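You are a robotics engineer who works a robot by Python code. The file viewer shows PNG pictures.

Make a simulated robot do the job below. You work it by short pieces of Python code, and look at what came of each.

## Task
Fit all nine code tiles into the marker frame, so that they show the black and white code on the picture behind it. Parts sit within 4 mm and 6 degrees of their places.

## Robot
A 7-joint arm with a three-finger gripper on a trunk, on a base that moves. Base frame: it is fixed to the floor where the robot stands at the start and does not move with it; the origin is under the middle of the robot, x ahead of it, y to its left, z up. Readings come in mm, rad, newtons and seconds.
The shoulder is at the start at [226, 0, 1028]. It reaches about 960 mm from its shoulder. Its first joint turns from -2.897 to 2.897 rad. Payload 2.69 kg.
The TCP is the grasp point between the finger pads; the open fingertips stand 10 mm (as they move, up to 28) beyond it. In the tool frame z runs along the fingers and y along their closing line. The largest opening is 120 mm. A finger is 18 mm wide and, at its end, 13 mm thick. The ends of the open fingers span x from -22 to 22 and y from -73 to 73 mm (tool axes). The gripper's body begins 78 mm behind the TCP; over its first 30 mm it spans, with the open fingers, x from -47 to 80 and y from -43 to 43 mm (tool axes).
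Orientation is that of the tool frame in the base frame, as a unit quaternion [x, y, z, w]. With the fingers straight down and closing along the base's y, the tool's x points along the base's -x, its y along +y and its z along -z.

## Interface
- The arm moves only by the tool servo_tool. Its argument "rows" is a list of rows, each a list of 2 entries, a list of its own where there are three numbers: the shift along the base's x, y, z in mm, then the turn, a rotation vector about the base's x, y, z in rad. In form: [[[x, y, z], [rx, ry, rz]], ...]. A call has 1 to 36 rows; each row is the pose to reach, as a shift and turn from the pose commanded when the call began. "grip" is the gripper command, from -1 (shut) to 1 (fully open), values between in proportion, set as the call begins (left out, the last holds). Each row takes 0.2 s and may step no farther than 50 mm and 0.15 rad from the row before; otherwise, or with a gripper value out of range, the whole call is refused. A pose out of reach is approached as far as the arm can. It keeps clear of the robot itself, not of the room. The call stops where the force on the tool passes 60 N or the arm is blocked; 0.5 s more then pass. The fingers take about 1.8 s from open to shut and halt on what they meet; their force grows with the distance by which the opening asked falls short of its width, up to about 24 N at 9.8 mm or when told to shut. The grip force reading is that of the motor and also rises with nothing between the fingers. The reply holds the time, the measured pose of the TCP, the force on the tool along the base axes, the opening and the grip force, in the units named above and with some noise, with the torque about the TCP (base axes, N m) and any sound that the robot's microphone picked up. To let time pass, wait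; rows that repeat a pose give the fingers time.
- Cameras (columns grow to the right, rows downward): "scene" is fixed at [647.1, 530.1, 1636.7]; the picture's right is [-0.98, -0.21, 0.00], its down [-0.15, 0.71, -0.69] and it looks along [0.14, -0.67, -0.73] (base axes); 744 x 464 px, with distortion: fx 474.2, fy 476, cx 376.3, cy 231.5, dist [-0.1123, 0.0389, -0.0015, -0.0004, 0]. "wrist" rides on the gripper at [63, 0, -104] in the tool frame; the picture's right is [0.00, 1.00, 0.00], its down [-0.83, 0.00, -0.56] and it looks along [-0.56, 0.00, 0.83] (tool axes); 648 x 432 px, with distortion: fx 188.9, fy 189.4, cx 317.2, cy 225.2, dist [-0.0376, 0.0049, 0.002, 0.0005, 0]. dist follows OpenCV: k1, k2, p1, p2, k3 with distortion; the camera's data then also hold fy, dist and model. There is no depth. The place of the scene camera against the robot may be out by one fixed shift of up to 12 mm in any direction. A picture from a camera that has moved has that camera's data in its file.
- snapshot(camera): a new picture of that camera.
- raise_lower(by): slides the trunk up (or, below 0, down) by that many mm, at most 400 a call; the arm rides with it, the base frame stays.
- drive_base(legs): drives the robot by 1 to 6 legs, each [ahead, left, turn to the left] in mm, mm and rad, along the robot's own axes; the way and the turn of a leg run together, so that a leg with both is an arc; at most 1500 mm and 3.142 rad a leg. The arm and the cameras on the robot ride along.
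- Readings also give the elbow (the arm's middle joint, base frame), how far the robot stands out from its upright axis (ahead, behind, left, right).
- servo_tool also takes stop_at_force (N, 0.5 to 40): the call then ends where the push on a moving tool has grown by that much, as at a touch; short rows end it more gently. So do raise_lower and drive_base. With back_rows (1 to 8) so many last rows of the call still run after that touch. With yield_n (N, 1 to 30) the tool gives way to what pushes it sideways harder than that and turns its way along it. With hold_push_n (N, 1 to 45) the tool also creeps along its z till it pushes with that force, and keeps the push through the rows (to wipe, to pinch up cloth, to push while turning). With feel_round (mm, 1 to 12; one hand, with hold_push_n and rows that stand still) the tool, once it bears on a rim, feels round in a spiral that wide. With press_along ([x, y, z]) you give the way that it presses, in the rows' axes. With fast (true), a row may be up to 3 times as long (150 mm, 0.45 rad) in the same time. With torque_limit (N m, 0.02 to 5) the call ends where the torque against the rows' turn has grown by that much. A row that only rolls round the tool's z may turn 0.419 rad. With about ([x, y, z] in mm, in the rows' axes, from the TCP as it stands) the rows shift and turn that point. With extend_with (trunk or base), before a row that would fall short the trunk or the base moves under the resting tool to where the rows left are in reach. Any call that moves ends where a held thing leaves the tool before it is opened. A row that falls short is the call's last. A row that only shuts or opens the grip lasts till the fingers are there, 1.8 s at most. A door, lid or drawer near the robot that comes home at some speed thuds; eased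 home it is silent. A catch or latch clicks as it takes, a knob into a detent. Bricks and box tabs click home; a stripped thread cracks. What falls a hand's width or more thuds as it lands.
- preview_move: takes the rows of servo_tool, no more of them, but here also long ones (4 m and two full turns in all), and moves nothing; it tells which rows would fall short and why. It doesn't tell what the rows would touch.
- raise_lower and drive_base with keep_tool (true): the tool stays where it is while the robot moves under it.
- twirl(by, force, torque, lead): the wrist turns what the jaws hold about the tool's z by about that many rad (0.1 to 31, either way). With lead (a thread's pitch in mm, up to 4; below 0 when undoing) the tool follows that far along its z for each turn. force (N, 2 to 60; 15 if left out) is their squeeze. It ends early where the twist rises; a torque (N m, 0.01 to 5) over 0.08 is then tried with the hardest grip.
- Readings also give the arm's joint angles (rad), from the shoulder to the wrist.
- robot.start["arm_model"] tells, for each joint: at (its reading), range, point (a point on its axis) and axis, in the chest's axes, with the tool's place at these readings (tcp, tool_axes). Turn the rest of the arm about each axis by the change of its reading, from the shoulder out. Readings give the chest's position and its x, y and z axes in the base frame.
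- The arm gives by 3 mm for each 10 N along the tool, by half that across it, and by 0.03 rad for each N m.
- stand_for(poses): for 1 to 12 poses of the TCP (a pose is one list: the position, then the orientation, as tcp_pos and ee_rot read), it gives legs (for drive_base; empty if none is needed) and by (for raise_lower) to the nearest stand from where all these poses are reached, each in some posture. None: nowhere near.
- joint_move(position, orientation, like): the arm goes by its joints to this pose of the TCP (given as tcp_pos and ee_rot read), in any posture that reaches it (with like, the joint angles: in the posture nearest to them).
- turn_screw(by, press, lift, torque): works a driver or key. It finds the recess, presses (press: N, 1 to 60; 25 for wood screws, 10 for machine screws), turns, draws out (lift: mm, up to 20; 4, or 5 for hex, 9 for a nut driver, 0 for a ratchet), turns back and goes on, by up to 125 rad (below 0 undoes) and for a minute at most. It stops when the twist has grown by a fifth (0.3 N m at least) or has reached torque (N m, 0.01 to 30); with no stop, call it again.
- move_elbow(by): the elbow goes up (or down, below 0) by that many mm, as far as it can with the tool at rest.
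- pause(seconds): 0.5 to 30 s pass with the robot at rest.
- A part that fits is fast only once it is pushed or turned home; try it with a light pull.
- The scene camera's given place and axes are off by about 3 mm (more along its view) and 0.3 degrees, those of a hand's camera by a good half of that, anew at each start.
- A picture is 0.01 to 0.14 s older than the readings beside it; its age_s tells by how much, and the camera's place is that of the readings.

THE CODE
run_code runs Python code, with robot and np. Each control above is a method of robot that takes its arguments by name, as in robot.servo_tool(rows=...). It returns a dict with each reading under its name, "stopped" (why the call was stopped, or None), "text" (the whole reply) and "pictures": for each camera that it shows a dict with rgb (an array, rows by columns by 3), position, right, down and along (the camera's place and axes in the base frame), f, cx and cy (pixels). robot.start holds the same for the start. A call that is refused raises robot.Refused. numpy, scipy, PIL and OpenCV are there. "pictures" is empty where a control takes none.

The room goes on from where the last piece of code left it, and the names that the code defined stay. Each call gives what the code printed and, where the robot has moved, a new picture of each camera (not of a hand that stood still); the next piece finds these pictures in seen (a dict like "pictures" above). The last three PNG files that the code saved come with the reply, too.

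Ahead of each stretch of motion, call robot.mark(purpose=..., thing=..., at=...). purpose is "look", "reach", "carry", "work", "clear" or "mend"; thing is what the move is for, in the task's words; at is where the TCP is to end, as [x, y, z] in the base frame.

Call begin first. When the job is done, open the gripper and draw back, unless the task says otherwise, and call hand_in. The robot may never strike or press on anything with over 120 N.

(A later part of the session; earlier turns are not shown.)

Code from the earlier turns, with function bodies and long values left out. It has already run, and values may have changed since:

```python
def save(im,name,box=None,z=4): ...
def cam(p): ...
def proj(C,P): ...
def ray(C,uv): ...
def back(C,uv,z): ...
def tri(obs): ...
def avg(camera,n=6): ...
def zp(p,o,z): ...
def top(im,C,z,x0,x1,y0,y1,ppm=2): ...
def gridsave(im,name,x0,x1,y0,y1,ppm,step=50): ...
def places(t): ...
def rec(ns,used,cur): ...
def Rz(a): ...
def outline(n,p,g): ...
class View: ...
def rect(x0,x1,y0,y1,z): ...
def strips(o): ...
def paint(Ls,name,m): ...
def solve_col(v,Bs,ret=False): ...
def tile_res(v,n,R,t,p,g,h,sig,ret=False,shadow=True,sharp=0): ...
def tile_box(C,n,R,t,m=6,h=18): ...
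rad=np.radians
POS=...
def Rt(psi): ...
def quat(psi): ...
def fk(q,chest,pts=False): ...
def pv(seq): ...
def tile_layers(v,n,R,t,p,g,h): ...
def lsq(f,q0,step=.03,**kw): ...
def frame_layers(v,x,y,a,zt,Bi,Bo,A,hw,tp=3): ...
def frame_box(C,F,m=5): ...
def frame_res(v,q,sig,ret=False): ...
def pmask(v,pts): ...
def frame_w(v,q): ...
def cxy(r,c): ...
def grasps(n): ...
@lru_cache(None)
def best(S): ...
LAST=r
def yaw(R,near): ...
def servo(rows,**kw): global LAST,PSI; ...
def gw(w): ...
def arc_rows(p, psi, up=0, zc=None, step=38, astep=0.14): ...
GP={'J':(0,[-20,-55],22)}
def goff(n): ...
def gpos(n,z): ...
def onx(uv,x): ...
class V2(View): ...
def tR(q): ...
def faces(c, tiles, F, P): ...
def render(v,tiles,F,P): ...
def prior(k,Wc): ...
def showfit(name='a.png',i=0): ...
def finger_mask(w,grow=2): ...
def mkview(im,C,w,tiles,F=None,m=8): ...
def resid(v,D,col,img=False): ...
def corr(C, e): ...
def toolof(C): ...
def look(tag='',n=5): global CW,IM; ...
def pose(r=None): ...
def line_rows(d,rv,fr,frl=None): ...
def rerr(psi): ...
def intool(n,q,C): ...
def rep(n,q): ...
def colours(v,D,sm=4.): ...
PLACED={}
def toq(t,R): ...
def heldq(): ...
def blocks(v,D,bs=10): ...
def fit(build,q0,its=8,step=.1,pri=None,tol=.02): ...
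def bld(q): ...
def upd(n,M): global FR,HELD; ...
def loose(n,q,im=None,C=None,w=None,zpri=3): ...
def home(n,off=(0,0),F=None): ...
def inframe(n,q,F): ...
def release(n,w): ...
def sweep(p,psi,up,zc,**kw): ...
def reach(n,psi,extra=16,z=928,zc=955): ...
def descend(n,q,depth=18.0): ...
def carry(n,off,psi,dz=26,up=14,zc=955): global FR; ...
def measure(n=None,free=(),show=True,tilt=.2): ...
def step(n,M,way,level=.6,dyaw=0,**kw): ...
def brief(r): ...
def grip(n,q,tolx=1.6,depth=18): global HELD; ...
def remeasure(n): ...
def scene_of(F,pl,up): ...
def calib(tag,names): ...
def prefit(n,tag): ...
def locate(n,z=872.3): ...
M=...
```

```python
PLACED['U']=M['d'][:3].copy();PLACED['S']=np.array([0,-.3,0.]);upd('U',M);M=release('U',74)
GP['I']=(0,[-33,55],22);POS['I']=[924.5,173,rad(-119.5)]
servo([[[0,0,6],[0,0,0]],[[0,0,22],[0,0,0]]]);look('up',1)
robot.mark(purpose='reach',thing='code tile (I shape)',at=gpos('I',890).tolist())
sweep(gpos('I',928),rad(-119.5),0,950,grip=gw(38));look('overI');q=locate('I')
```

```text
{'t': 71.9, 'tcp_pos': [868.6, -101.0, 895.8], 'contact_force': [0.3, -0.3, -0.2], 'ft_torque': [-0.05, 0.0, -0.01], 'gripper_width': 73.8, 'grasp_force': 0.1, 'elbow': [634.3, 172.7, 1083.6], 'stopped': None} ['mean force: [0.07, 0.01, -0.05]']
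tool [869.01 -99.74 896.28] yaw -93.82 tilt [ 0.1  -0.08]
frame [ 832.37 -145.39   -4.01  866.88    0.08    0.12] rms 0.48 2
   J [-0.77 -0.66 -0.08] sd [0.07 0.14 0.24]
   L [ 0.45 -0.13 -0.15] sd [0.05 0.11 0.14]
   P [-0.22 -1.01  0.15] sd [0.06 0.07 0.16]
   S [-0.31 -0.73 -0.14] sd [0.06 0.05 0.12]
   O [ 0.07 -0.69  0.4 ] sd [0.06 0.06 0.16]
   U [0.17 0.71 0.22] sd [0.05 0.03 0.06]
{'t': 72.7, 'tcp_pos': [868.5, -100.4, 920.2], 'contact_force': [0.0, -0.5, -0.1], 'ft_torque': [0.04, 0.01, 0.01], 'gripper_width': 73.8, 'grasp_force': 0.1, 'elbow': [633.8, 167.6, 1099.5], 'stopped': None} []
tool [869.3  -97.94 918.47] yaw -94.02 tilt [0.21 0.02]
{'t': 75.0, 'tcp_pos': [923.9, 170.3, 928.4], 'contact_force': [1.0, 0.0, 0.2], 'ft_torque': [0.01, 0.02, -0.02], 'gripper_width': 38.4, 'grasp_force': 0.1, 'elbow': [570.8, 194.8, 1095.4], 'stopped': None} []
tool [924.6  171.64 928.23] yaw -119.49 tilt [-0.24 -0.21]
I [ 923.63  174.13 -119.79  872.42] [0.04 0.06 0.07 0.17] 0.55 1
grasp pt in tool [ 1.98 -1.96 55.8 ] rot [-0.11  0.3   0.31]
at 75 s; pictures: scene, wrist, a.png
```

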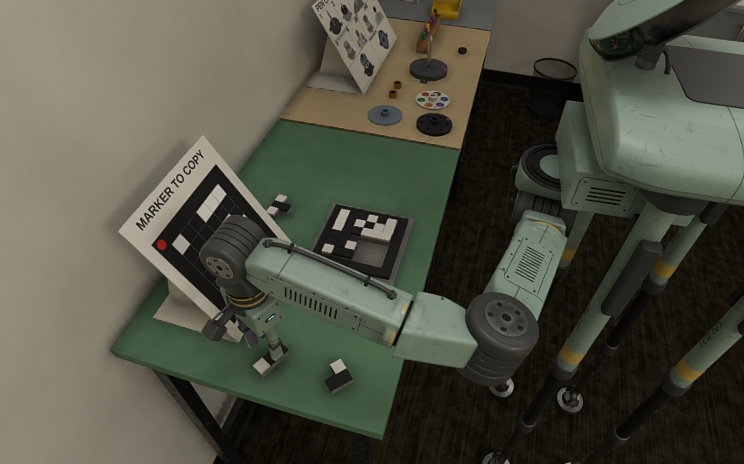

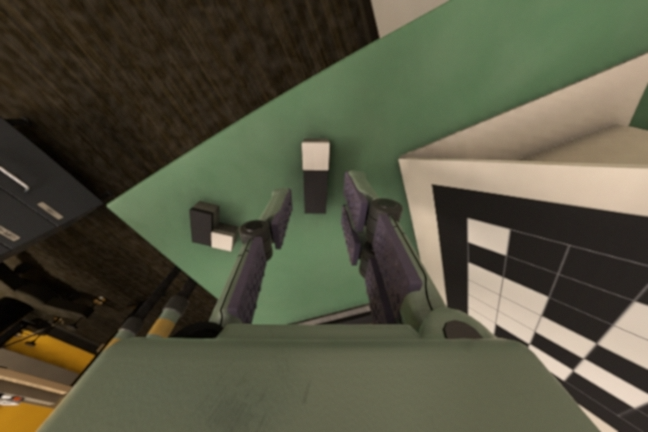

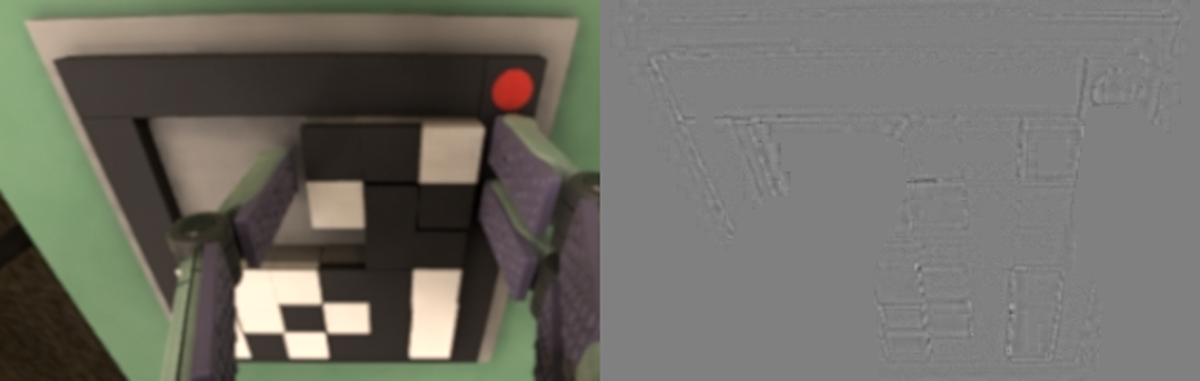

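```python
PLACED.update(J=np.array([-.55,-.7,.03]),L=np.array([.82,-.25,-.1]),P=np.array([.08,-1.15,.15]),S=np.array([.05,-.8,-.1]),O=np.array([.48,-.68,.35]),U=np.array([.5,.68,.15]))
q=descend('I',q,18);q=grip('I',q,depth=18);M=carry('I',(-1.2,-1.2),-4.1,dz=25)
upd('I',M);M=remeasure('I')
```

```text
{'t': 76.3, 'tcp_pos': [924.1, 172.8, 890.1], 'contact_force': [1.2, 0.6, -0.4], 'ft_torque': [0.0, -0.03, 0.03], 'gripper_width': 38.4, 'grasp_force': 0.0, 'elbow': [565.8, 202.0, 1072.2], 'stopped': None} []
tool [924.03 172.64 890.15] yaw -119.47 tilt [-0.12 -0.09]
I [ 923.51  173.18 -119.77  871.86] [0.03 0.05 0.05 0.1 ] 0.63 3
grasp pt in tool [ 0.25 -0.7  18.29] rot [-0.06  0.14  0.3 ]
{'t': 77.6, 'tcp_pos': [924.0, 172.8, 889.9], 'contact_force': [0.4, -0.9, 0.1], 'ft_torque': [0.02, 0.04, 0.02], 'gripper_width': 21.5, 'grasp_force': 14.5, 'elbow': [565.8, 202.0, 1072.2], 'stopped': None} ['mean force: [-0.03, 0.1, -0.19]']
tool [924.24 174.08 890.16] yaw -119.87 tilt [-0.18  0.03]
I [ 923.99  174.37 -120.12  871.97] [0.05 0.06 0.08 0.12] 0.59 1
grasp pt in tool [ 0.15 -0.31 18.19] rot [-0.17  0.06  0.25]
{'t': 81.4, 'tcp_pos': [802.7, -89.9, 920.3], 'contact_force': [-0.5, -0.6, -0.2], 'ft_torque': [0.01, -0.02, 0.01], 'gripper_width': 21.5, 'grasp_force': 14.1, 'elbow': [563.2, 180.7, 1151.6], 'stopped': None} []
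tool [803.26 -89.49 921.71] yaw -3.98 tilt [0.1  0.03]
frame [ 833.78 -144.28   -4.11  867.5     0.03    0.15] rms 0.54 2
held I N,W,deg,dz [-1.47 -2.81 -0.24 24.68] tilt [ 0.12 -0.19]
grasp pt in tool [ 0.04 -0.3  18.32] rot [-0.09 -0.08  0.37]
frame [ 833.75 -144.24   -4.1   867.64    0.1     0.04] rms 0.51 7
   J [-0.48 -0.7  -0.05] sd [0.04 0.06 0.06]
   L [ 1.05 -0.3  -0.22] sd [0.18 0.12 0.55]
   P [ 0.23 -1.15 -0.08] sd [0.04 0.07 0.07]
   S [ 0.05 -0.86 -0.08] sd [0.56 0.32 0.84]
   O [ 0.33 -0.68  0.38] sd [0.11 0.09 0.26]
   U [0.13 0.46 0.42] sd [0.1  0.08 0.15]
held I N,W,deg,dz [-1.34 -2.78 -0.26 24.47] tilt [ 0.03 -0.2 ]
grasp pt in tool [ 0.02 -0.29 18.38] rot [-0.01 -0.09  0.37]
at 81 s; pictures: scene, wrist, a.png
```

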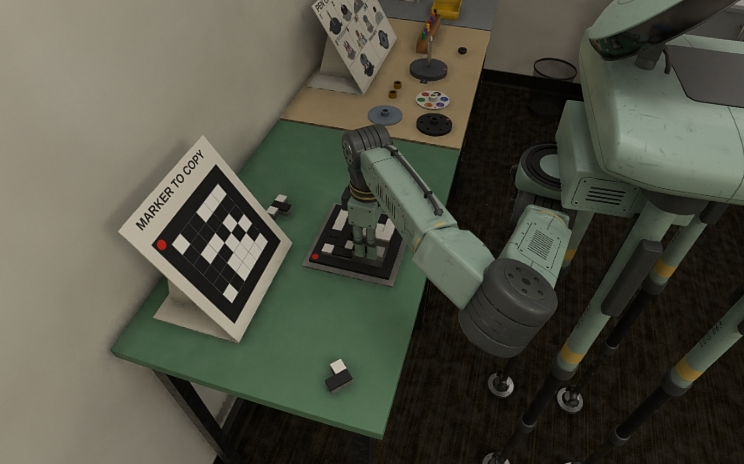

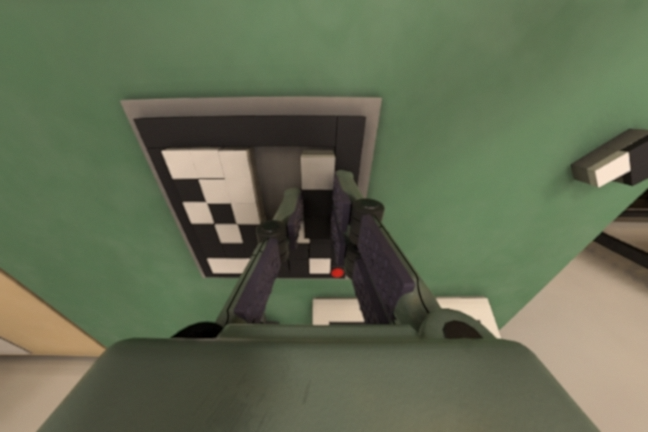

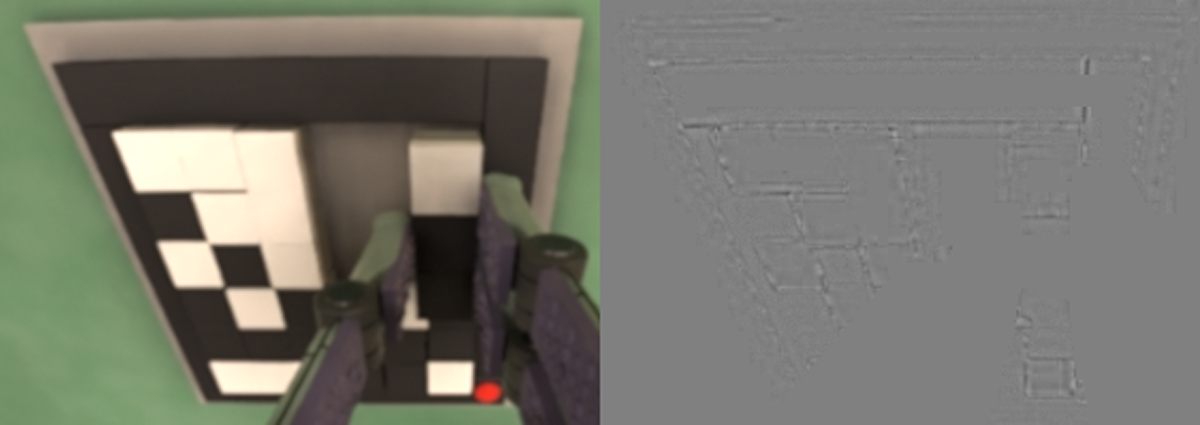

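```python
PLACED['U']=np.array([.3,.6,.2])
M=step('I',M,[(-1,-2,21),(-.6,-1.3,16),(.3,-1,12),(.3,-1,11.5)],level=0)
d=M['d']
if abs(d[0]-.2)<.9 and d[1]<0 and np.linalg.norm(LAST['contact_force'])<3:
    M=step('I',M,[(.2,-.8,10.3),(.2,-.7,7.5),(-.2,.1,5),(-.7,1.0,2.5),(-.7,1.1,1.4),(-.7,1.1,.3),(-.7,1.1,.3)],level=0,stop_at_force=6)
```

```text
cmd [  1.76   1.66 -12.97] [0.   0.   0.26]
{'t': 82.4, 'tcp_pos': [804.6, -86.7, 907.7], 'contact_force': [0.2, -0.6, 0.2], 'ft_torque': [0.01, -0.02, 0.02], 'gripper_width': 21.5, 'grasp_force': 14.5, 'elbow': [564.8, 185.4, 1144.8], 'stopped': None} []
tool [804.5  -87.54 909.19] yaw -3.52 tilt [-0.11 -0.16]
frame [ 832.51 -144.21   -4.12  867.47   -0.02    0.18] rms 0.57 1
held I N,W,deg,dz [ 0.92 -0.9   0.17 12.08] tilt [-0.21 -0.02]
grasp pt in tool [-0.03 -0.34 18.47] rot [ 0.04 -0.14  0.43]
cmd [ -1.47   2.11 -11.78] [ 0.    0.   -0.17]
{'t': 83.9, 'tcp_pos': [804.1, -87.1, 898.0], 'contact_force': [1.5, -3.2, 1.8], 'ft_torque': [-0.14, -0.01, 0.04], 'gripper_width': 21.5, 'grasp_force': 14.2, 'elbow': [567.2, 183.4, 1139.8], 'stopped': None} []
tool [803.5  -87.13 897.18] yaw -4.0 tilt [ 0.07 -0.04]
frame [ 832.9  -145.32   -4.19  866.73    0.07    0.06] rms 0.54 1
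held I N,W,deg,dz [-0.52  0.61 -0.09  0.63] tilt [-0.07 -0.01]
grasp pt in tool [-0.04 -0.28 18.62] rot [0.04 0.06 0.28]
at 84 s; pictures: scene, wrist, a.png
```

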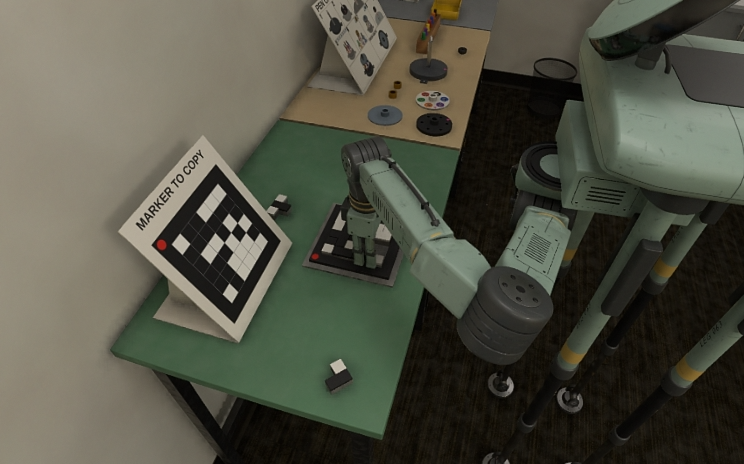

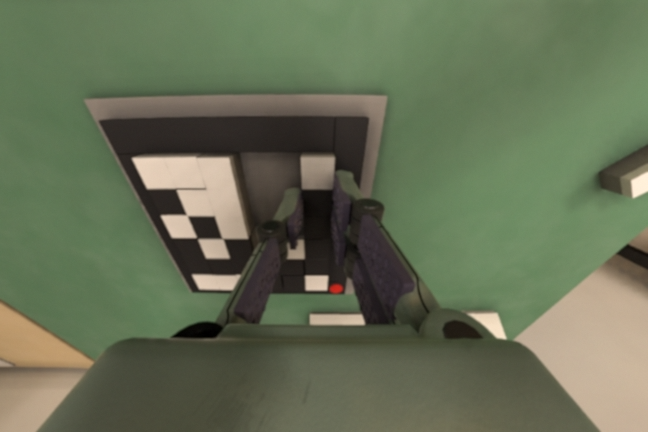

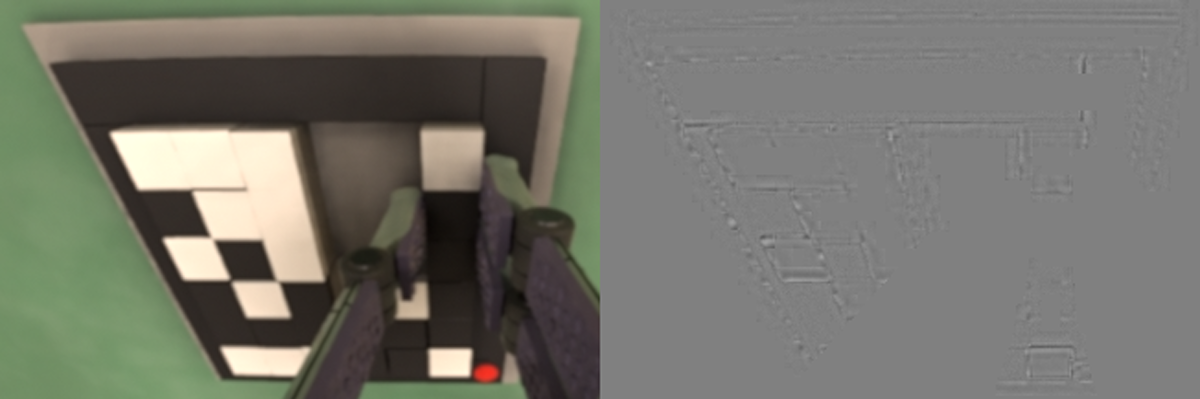

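```python
PLACED['I']=M['d'][:3].copy();upd('I',M);M=release('I',34)
GP['V']=(90,[-44,22],44)
reach('V',134,extra=14);q=locate('V')
```

```text
{'t': 84.7, 'tcp_pos': [803.2, -86.6, 897.8], 'contact_force': [0.1, 0.1, 0.2], 'ft_torque': [0.01, 0.01, 0.01], 'gripper_width': 34.2, 'grasp_force': 0.0, 'elbow': [567.5, 184.9, 1137.0], 'stopped': None} ['mean force: [0.22, -1.01, 0.59]']
tool [803.27 -85.09 896.45] yaw -3.95 tilt [-0.12  0.4 ]
frame [ 832.88 -144.41   -4.12  867.1     0.1     0.16] rms 0.54 7
   J [-0.57 -0.65 -0.1 ] sd [0.03 0.05 0.06]
   L [ 1.02 -0.47 -0.43] sd [0.4  0.25 0.68]
   P [ 0.06 -1.11 -0.01] sd [0.04 0.05 0.06]
   S [-0.13 -0.84  0.14] sd [0.37 0.21 0.59]
   O [ 0.75 -0.72  0.15] sd [0.09 0.09 0.3 ]
   U [0.25 0.54 0.21] sd [0.06 0.05 0.08]
   I [-0.68  0.61 -0.21] sd [0.05 0.06 0.13]
{'t': 89.1, 'tcp_pos': [799.4, 177.9, 927.3], 'contact_force': [0.6, -0.3, 0.2], 'ft_torque': [0.01, 0.0, -0.01], 'gripper_width': 58.1, 'grasp_force': 0.1, 'elbow': [440.8, 187.6, 1148.0], 'stopped': None} []
tool [800.57 177.5  927.9 ] yaw 134.05 tilt [-0.07  0.32]
V [796.36 180.    43.42 872.41] [0.06 0.06 0.08 0.17] 0.5 2
grasp pt in tool [-0.75 -2.18 55.5 ] rot [-0.17  0.28  0.63]
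at 89 s; pictures: scene, wrist, a.png
```

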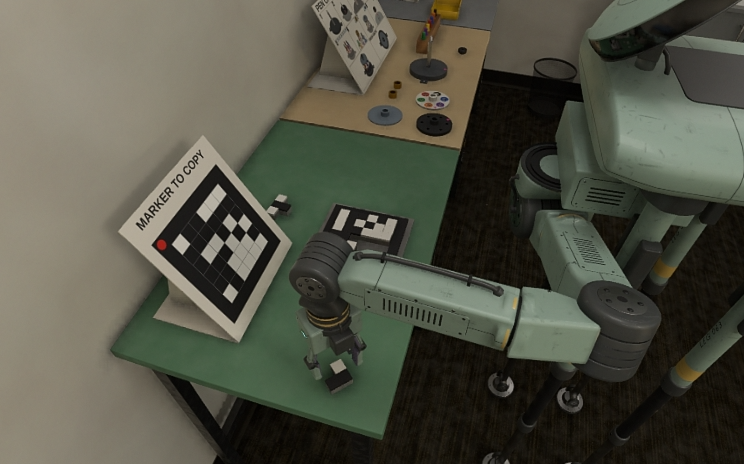

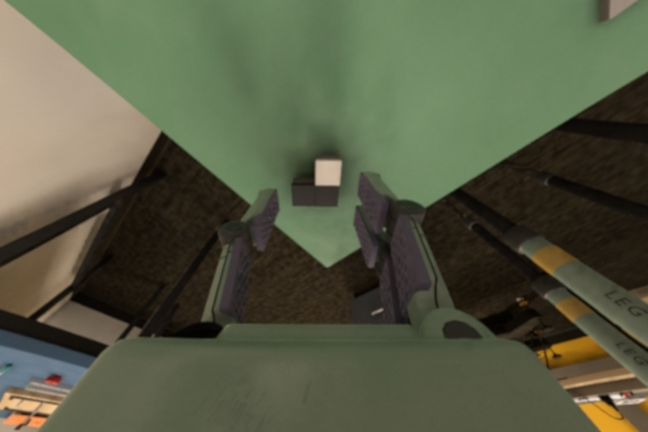

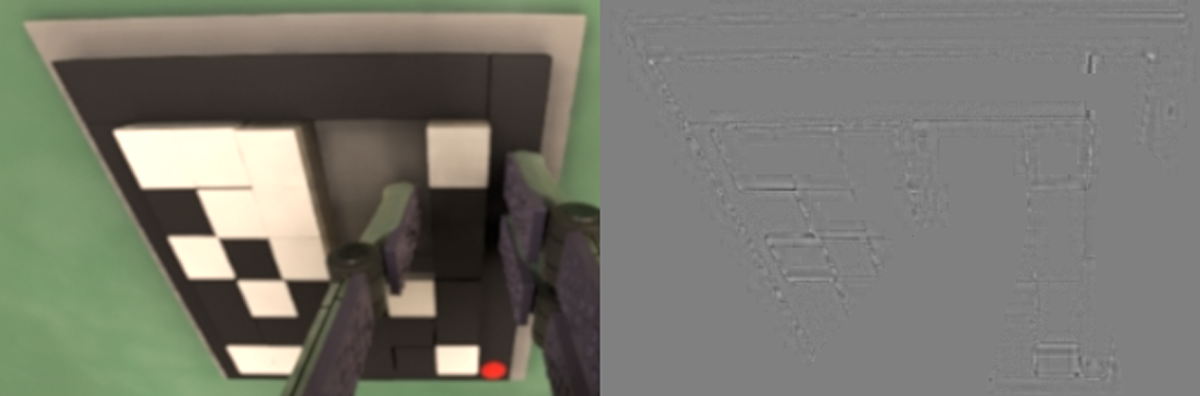

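```python
q=descend('V',q,18.5);q=grip('V',q,depth=18.5);M=carry('V',(1,-.3),85.9,dz=25)
```

```text
{'t': 90.3, 'tcp_pos': [799.6, 178.9, 890.5], 'contact_force': [-0.2, -0.2, -0.5], 'ft_torque': [0.01, -0.02, -0.02], 'gripper_width': 58.1, 'grasp_force': 0.1, 'elbow': [436.8, 194.8, 1133.2], 'stopped': None} []
tool [801.53 179.71 891.17] yaw 133.54 tilt [ 0.14 -0.16]
V [796.75 180.61  43.46 872.49] [0.05 0.05 0.07 0.12] 0.56 1
grasp pt in tool [-0.34 -0.82 18.68] rot [ 0.01 -0.21  0.08]
{'t': 91.4, 'tcp_pos': [799.7, 178.8, 890.4], 'contact_force': [0.7, 1.1, -0.2], 'ft_torque': [-0.01, 0.01, 0.03], 'gripper_width': 43.3, 'grasp_force': 14.3, 'elbow': [436.8, 194.8, 1133.2], 'stopped': None} ['mean force: [-0.06, 0.15, -0.06]']
tool [801.55 179.73 891.07] yaw 133.54 tilt [ 0.14 -0.15]
V [796.21 180.41  43.49 872.56] [0.08 0.08 0.1  0.19] 0.48 2
grasp pt in tool [-0.57 -0.26 18.51] rot [-0.   -0.21  0.05]
{'t': 94.1, 'tcp_pos': [789.8, -120.7, 922.1], 'contact_force': [0.0, -0.1, -0.4], 'ft_torque': [-0.05, -0.01, -0.01], 'gripper_width': 43.3, 'grasp_force': 14.5, 'elbow': [575.9, 171.3, 1167.7], 'stopped': None} []
tool [ 789.43 -123.1   922.34] yaw 85.78 tilt [0.12 0.02]
frame [ 832.92 -146.48   -4.13  867.02   -0.09   -0.07] rms 0.76 2
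held V N,W,deg,dz [-0.72 -1.36 -0.2  25.94] tilt [ 0.57 -0.22]
grasp pt in tool [-0.48 -0.25 18.41] rot [ 0.05 -0.55  0.11]
at 94 s; pictures: scene, wrist, a.png
```

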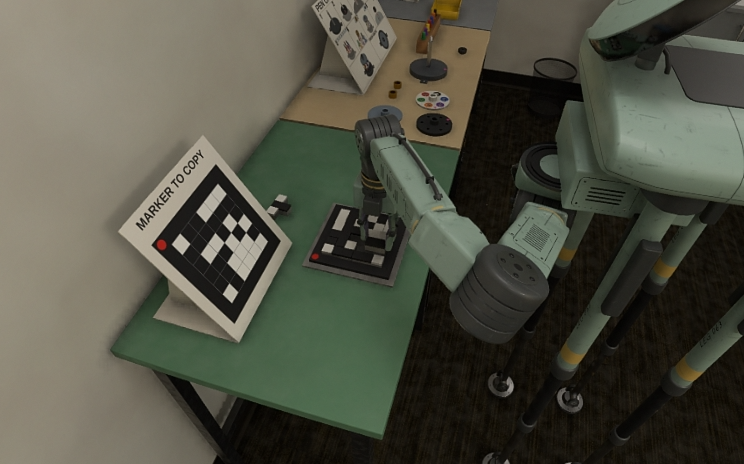

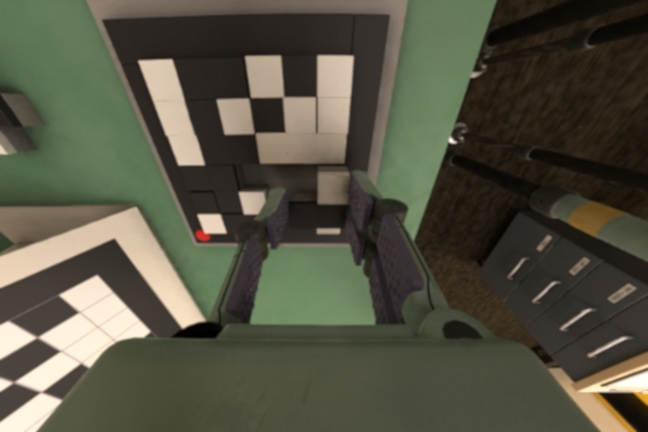

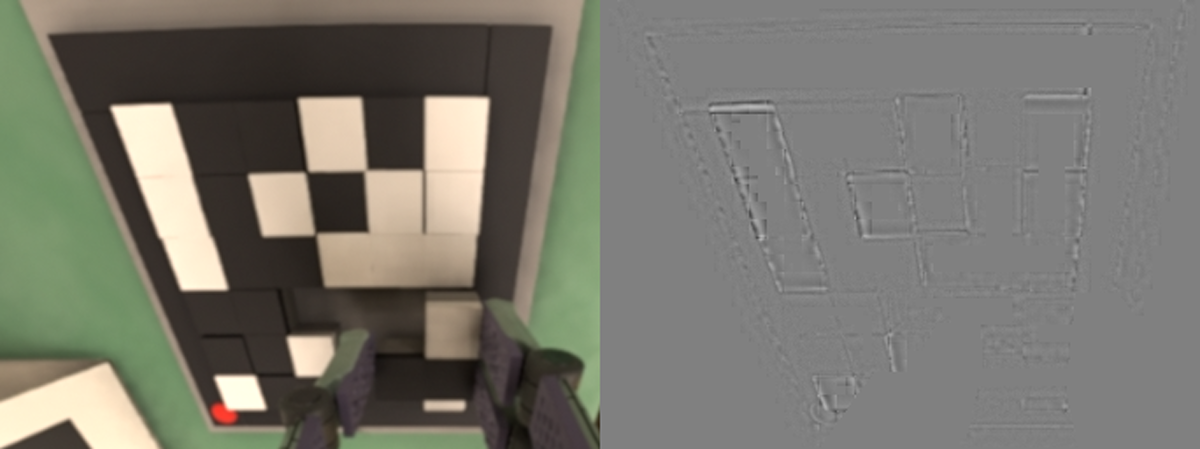

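```python
upd('V',M);M=remeasure('V')
for m in 'JLPSOU': PLACED[m]=M[m]
M=step('V',M,[(.7,-.3,24),(.8,-.2,22),(.8,-.2,19),(.8,-.2,15),(.8,-.2,11.5),(.8,-.2,11.5)],level=.4,stop_at_force=4)
d=M['d']
if abs(d[3]-11.5)<1.5 and not LAST['stopped'] and np.linalg.norm(LAST['contact_force'])<3:
    M=step('V',M,[(.4,-.4,10.3),(.3,-.4,8),(-.1,-.4,5.5),(-.8,.2,3),(-.8,1,1.6),(-.8,1,.3),(-.8,1,.3)],level=0,stop_at_force=6)
```

```text
frame [ 832.95 -146.52   -4.12  867.08   -0.18   -0.04] rms 0.52 2
   J [-0.61 -0.66  0.06] sd [0.03 0.03 0.05]
   L [ 0.72 -0.16 -0.16] sd [0.03 0.03 0.06]
   P [ 0.11 -1.11  0.03] sd [0.04 0.03 0.06]
   S [ 0.02 -0.74 -0.22] sd [0.05 0.04 0.09]
   O [ 0.47 -0.58  0.15] sd [0.05 0.04 0.12]
   U [0.52 0.6  0.24] sd [0.05 0.04 0.07]
   I [-0.56  0.8   0.23] sd [0.1  0.17 0.43]
held V N,W,deg,dz [-0.74 -1.37 -0.27 25.87] tilt [ 0.77 -0.28]
grasp pt in tool [-0.47 -0.26 18.44] rot [ 0.1  -0.75  0.17]
cmd [  1.67   1.19 -14.35] [-0.38  0.09  0.27]
{'t': 95.5, 'tcp_pos': [792.6, -120.6, 907.3], 'contact_force': [-1.1, 0.6, -0.6], 'ft_torque': [0.01, -0.04, 0.01], 'gripper_width': 43.3, 'grasp_force': 14.4, 'elbow': [581.0, 173.9, 1153.4], 'stopped': None} []
tool [ 791.61 -121.2   907.51] yaw 85.8 tilt [ 0.23 -0.47]
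frame [ 832.2  -145.01   -4.11  866.82   -0.16   -0.08] rms 0.6 2
held V N,W,deg,dz [ 2.14 -0.78 -0.18 11.08] tilt [ 0.42 -0.42]
grasp pt in tool [-0.57 -0.19 18.65] rot [ 0.12 -0.91  0.1 ]
cmd [ -2.79   2.   -10.78] [-0.    0.    0.18]
{'t': 97.0, 'tcp_pos': [790.1, -119.5, 896.9], 'contact_force': [0.9, -0.5, 1.5], 'ft_torque': [-0.03, 0.01, 0.01], 'gripper_width': 43.3, 'grasp_force': 14.9, 'elbow': [579.2, 176.5, 1150.9], 'stopped': None} []
tool [ 789.51 -118.89  896.55] yaw 86.37 tilt [ 0.3  -0.43]
frame [ 832.66 -144.68   -4.04  866.56   -0.05   -0.04] rms 0.6 3
held V N,W,deg,dz [-0.56  1.2   0.31  0.24] tilt [ 0.54 -0.47]
grasp pt in tool [-0.68 -0.22 18.71] rot [ 0.11 -0.98  0.1 ]
at 97 s; pictures: scene, wrist, a.png
```

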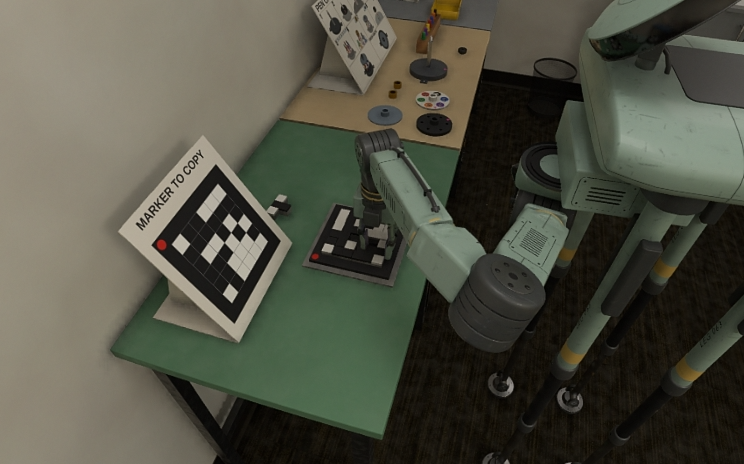

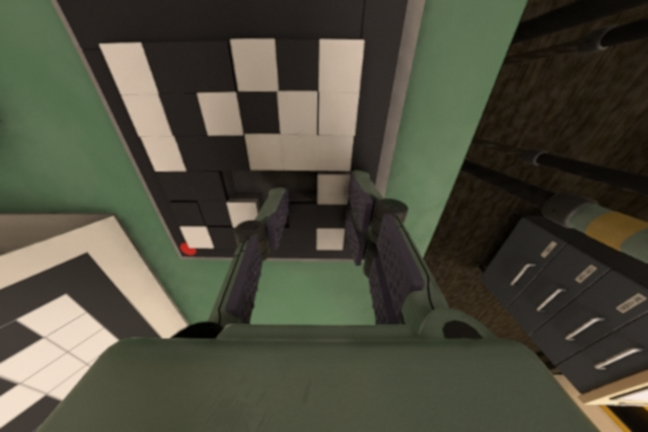

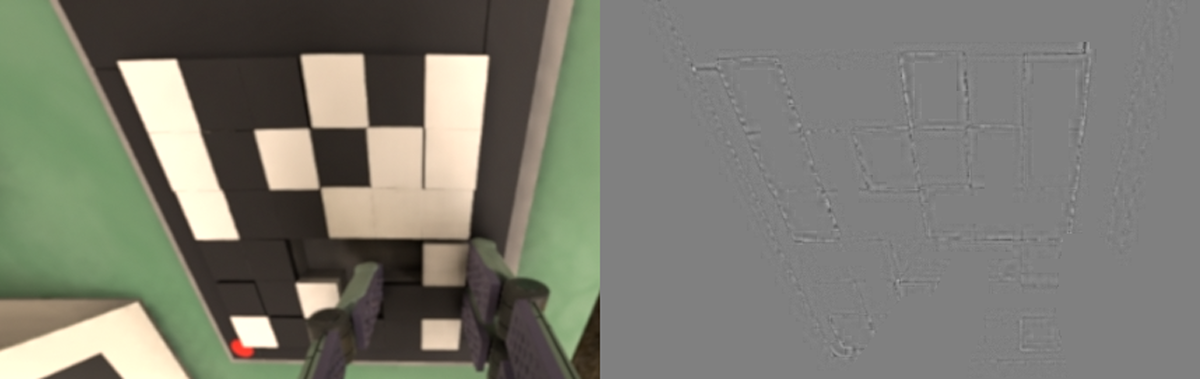

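```python
PLACED['V']=M['d'][:3].copy();upd('V',M);M=release('V',51)
GP['T']=(0,[-11,22],44)
reach('T',80.7,extra=10.5);q=locate('T')
```

```text
{'t': 97.6, 'tcp_pos': [790.0, -119.2, 896.8], 'contact_force': [-0.9, -0.6, -0.2], 'ft_torque': [0.01, -0.03, 0.01], 'gripper_width': 50.7, 'grasp_force': 0.0, 'elbow': [579.2, 176.5, 1150.9], 'stopped': None} ['mean force: [0.36, -0.66, 1.1]']
tool [ 789.46 -118.56  896.37] yaw 86.37 tilt [ 0.27 -0.42]
frame [ 832.79 -144.64   -4.07  866.49   -0.07   -0.01] rms 0.57 3
   J [-0.63 -0.61  0.13] sd [0.03 0.07 0.05]
   L [ 0.72 -0.11 -0.12] sd [0.03 0.06 0.05]
   P [ 0.05 -1.11  0.09] sd [0.04 0.06 0.05]
   S [-0.05 -0.6  -0.05] sd [0.04 0.06 0.09]
   O [ 0.39 -0.53  0.33] sd [0.05 0.06 0.1 ]
   U [0.43 0.77 0.18] sd [0.05 0.06 0.07]
   I [-0.66  0.84  0.05] sd [0.06 0.07 0.15]
   V [-0.62  1.07  0.44] sd [0.06 0.06 0.12]
{'t': 100.1, 'tcp_pos': [1041.6, -202.6, 926.7], 'contact_force': [-0.2, 0.2, 1.0], 'ft_torque': [0.01, -0.03, 0.0], 'gripper_width': 54.8, 'grasp_force': 0.0, 'elbow': [773.9, 34.4, 1125.6], 'stopped': None} []
tool [1040.71 -202.04  927.21] yaw 80.54 tilt [-0.49  0.08]
T [1045.5  -203.39   80.75  872.31] [0.03 0.07 0.05 0.16] 0.44 0
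grasp pt in tool [ 0.56  0.08 54.9 ] rot [ 0.49 -0.   -0.21]
at 100 s; pictures: scene, wrist, a.png
```

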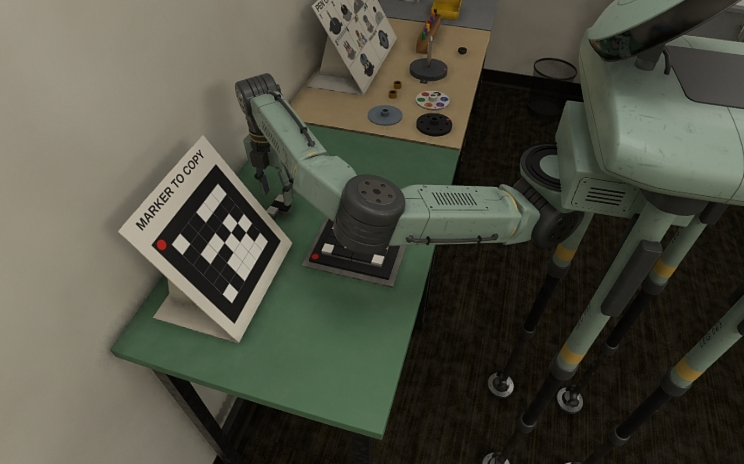

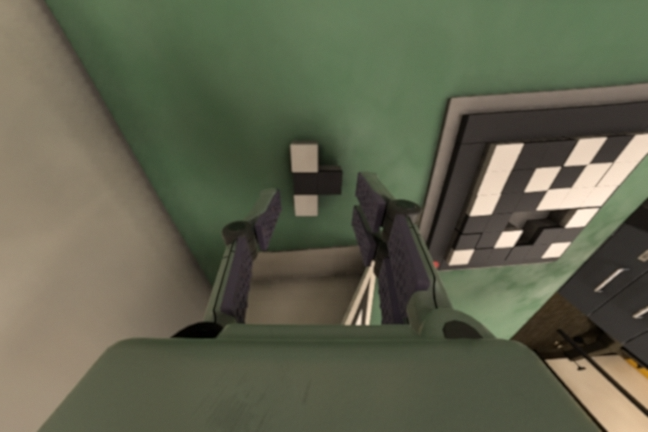

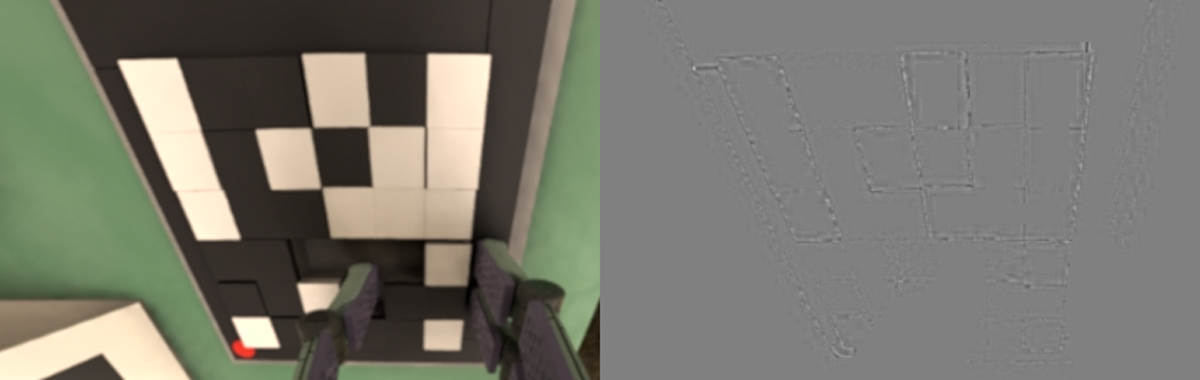

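```python
q=descend('T',q,19.3);q=grip('T',q,depth=19.3);M=carry('T',(-.3,.6),-4.1,dz=25)
upd('T',M);M=remeasure('T')
```

```text
{'t': 101.3, 'tcp_pos': [1038.9, -203.0, 892.3], 'contact_force': [0.3, -0.7, 0.2], 'ft_torque': [-0.01, 0.01, 0.02], 'gripper_width': 54.8, 'grasp_force': 0.0, 'elbow': [771.8, 39.4, 1114.1], 'stopped': None} []
tool [1039.18 -202.37  893.34] yaw 80.59 tilt [0.13 0.11]
T [1044.53 -203.23   80.78  873.39] [0.03 0.06 0.05 0.12] 0.44 2
grasp pt in tool [ 0.03  0.12 19.95] rot [-0.11  0.13 -0.18]
{'t': 102.4, 'tcp_pos': [1038.9, -202.9, 892.4], 'contact_force': [0.4, 0.9, 0.2], 'ft_torque': [0.0, -0.01, -0.04], 'gripper_width': 43.1, 'grasp_force': 14.3, 'elbow': [771.8, 39.4, 1114.1], 'stopped': None} ['mean force: [0.42, -0.25, 0.03]']
tool [1039.11 -202.31  893.38] yaw 80.6 tilt [0.15 0.14]
T [1044.67 -203.29   80.59  873.22] [0.03 0.07 0.06 0.13] 0.54 2
grasp pt in tool [ 0.11 -0.1  20.17] rot [-0.13  0.17  0.01]
{'t': 105.5, 'tcp_pos': [822.2, -122.3, 922.2], 'contact_force': [-0.8, -0.3, -0.6], 'ft_torque': [0.03, 0.03, -0.02], 'gripper_width': 43.1, 'grasp_force': 14.8, 'elbow': [625.5, 173.9, 1105.7], 'stopped': None} []
tool [ 821.84 -121.93  922.59] yaw -3.78 tilt [-0.46  0.06]
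frame [ 832.38 -144.53   -4.05  866.82    0.04    0.2 ] rms 0.54 2
held T N,W,deg,dz [-1.38 -0.33  0.22 24.22] tilt [0.29 0.45]
grasp pt in tool [-0.   -0.16 20.38] rot [-0.23 -0.    0.05]
frame [ 832.33 -144.46   -4.03  866.81    0.      0.1 ] rms 0.5 3
   J [-0.47 -0.74  0.  ] sd [0.03 0.04 0.05]
   L [ 0.91 -0.19 -0.27] sd [0.39 0.48 0.84]
   P [ 0.18 -1.18  0.04] sd [0.04 0.05 0.08]
   S [-0.18 -1.    0.25] sd [0.11 0.09 0.23]
   O [ 0.36 -0.71  0.06] sd [0.14 0.15 0.42]
   U [ 0.46  0.78 -0.5 ] sd [0.07 0.1  0.2 ]
   I [-0.54  0.74 -0.08] sd [0.04 0.07 0.15]
   V [-0.42  1.1  -0.03] sd [0.07 0.06 0.16]
held T N,W,deg,dz [-1.21 -0.42  0.21 24.16] tilt [0.32 0.35]
grasp pt in tool [-0.04 -0.17 20.48] rot [-0.26 -0.1   0.03]
at 105 s; pictures: scene, wrist, a.png
```

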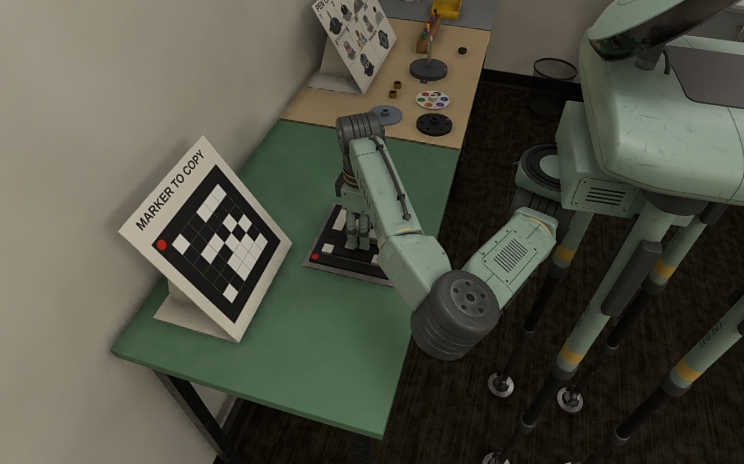

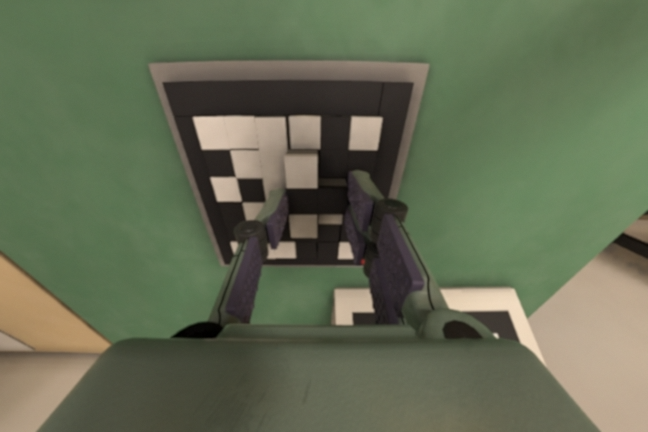

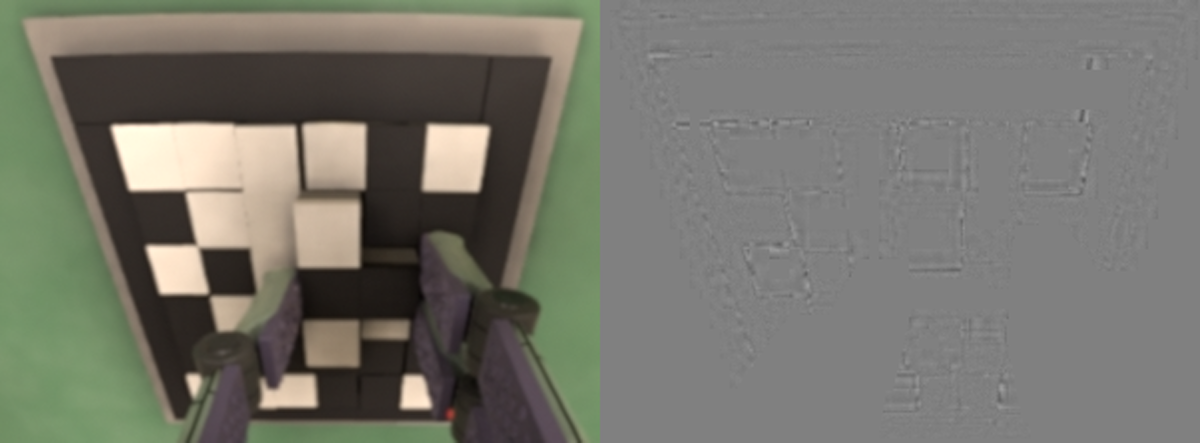

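```python
M=step('T',M,[(-.4,-.1,23),(-.3,0,22),(-.3,0,22)],level=0,dyaw=.1)
d=M['d']
if abs(d[0]+.2)<.9 and abs(d[1])<1.1:
    a,b=d[0]+.8*(-.2-d[0]),.2*d[1]
    M=step('T',M,[(a,b,21),(a,b,19),(a,b,16),(a,b,12),(a,b,8.5),(a,b,6.8),(a,b,6.8)],level=0,dyaw=.5*d[2],stop_at_force=3)
```

```text
cmd [ 0.95  0.35 -2.16] [-0.   -0.   -0.11]
{'t': 106.1, 'tcp_pos': [824.2, -121.2, 920.9], 'contact_force': [0.2, -0.5, -0.2], 'ft_torque': [-0.01, -0.01, -0.03], 'gripper_width': 43.1, 'grasp_force': 14.0, 'elbow': [626.2, 172.0, 1102.3], 'stopped': None} []
tool [ 825.5  -122.02  920.38] yaw -3.82 tilt [-0.38  0.14]
frame [ 833.79 -145.05   -4.19  866.69    0.1     0.06] rms 0.52 1
held T N,W,deg,dz [ 0.93  0.28  0.32 22.02] tilt [0.43 0.22]
grasp pt in tool [-0.03 -0.17 20.49] rot [-0.3  -0.14  0.04]
at 106 s; pictures: scene, wrist, a.png
```

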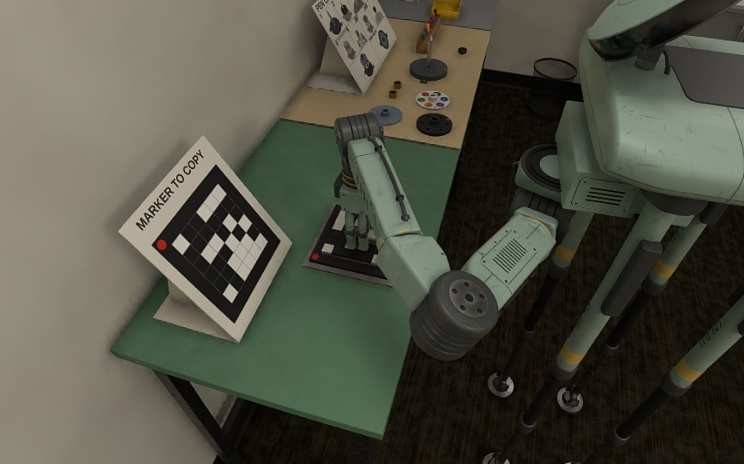

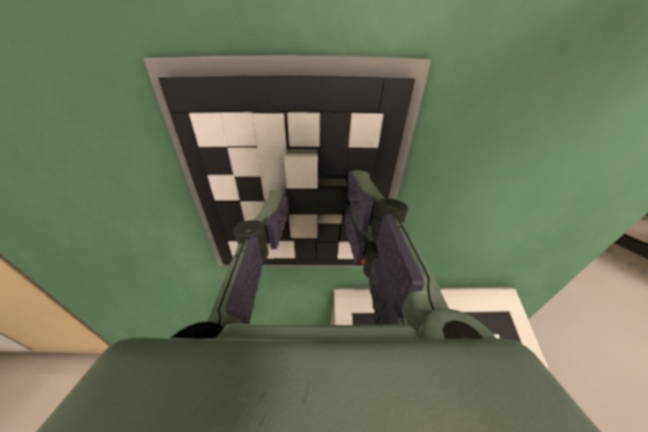

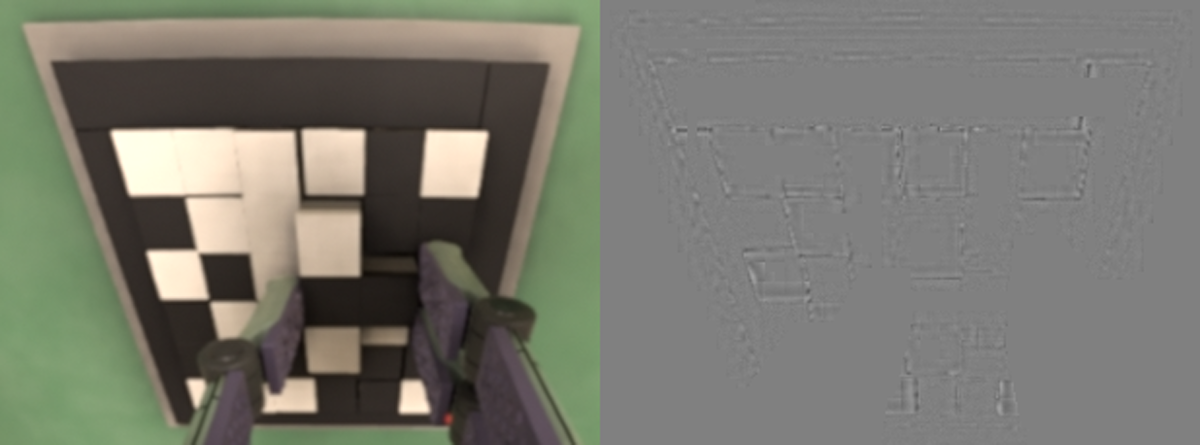

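```python
a,b=-.15,.1
M=step('T',M,[(a,b,21.5),(a,b,20.7),(a,b,19),(a,b,16),(a,b,12),(a,b,8.5),(a,b,6.8),(a,b,6.8)],level=0,dyaw=.2,stop_at_force=3)
```

```text
cmd [ -1.08  -0.1  -15.22] [-0.   -0.   -0.12]
{'t': 107.9, 'tcp_pos': [822.8, -122.0, 906.5], 'contact_force': [-0.2, 0.0, -0.3], 'ft_torque': [-0.02, -0.01, 0.02], 'gripper_width': 43.1, 'grasp_force': 14.4, 'elbow': [627.5, 174.7, 1092.6], 'stopped': None} []
tool [ 822.49 -121.48  905.3 ] yaw -4.22 tilt [-0.37  0.07]
frame [ 832.22 -144.83   -4.09  867.11    0.04    0.11] rms 0.57 1
held T N,W,deg,dz [-0.5   0.47 -0.22  6.54] tilt [0.38 0.22]
grasp pt in tool [-0.05 -0.16 20.48] rot [-0.32 -0.12  0.09]
at 108 s; pictures: scene, wrist, a.png
```

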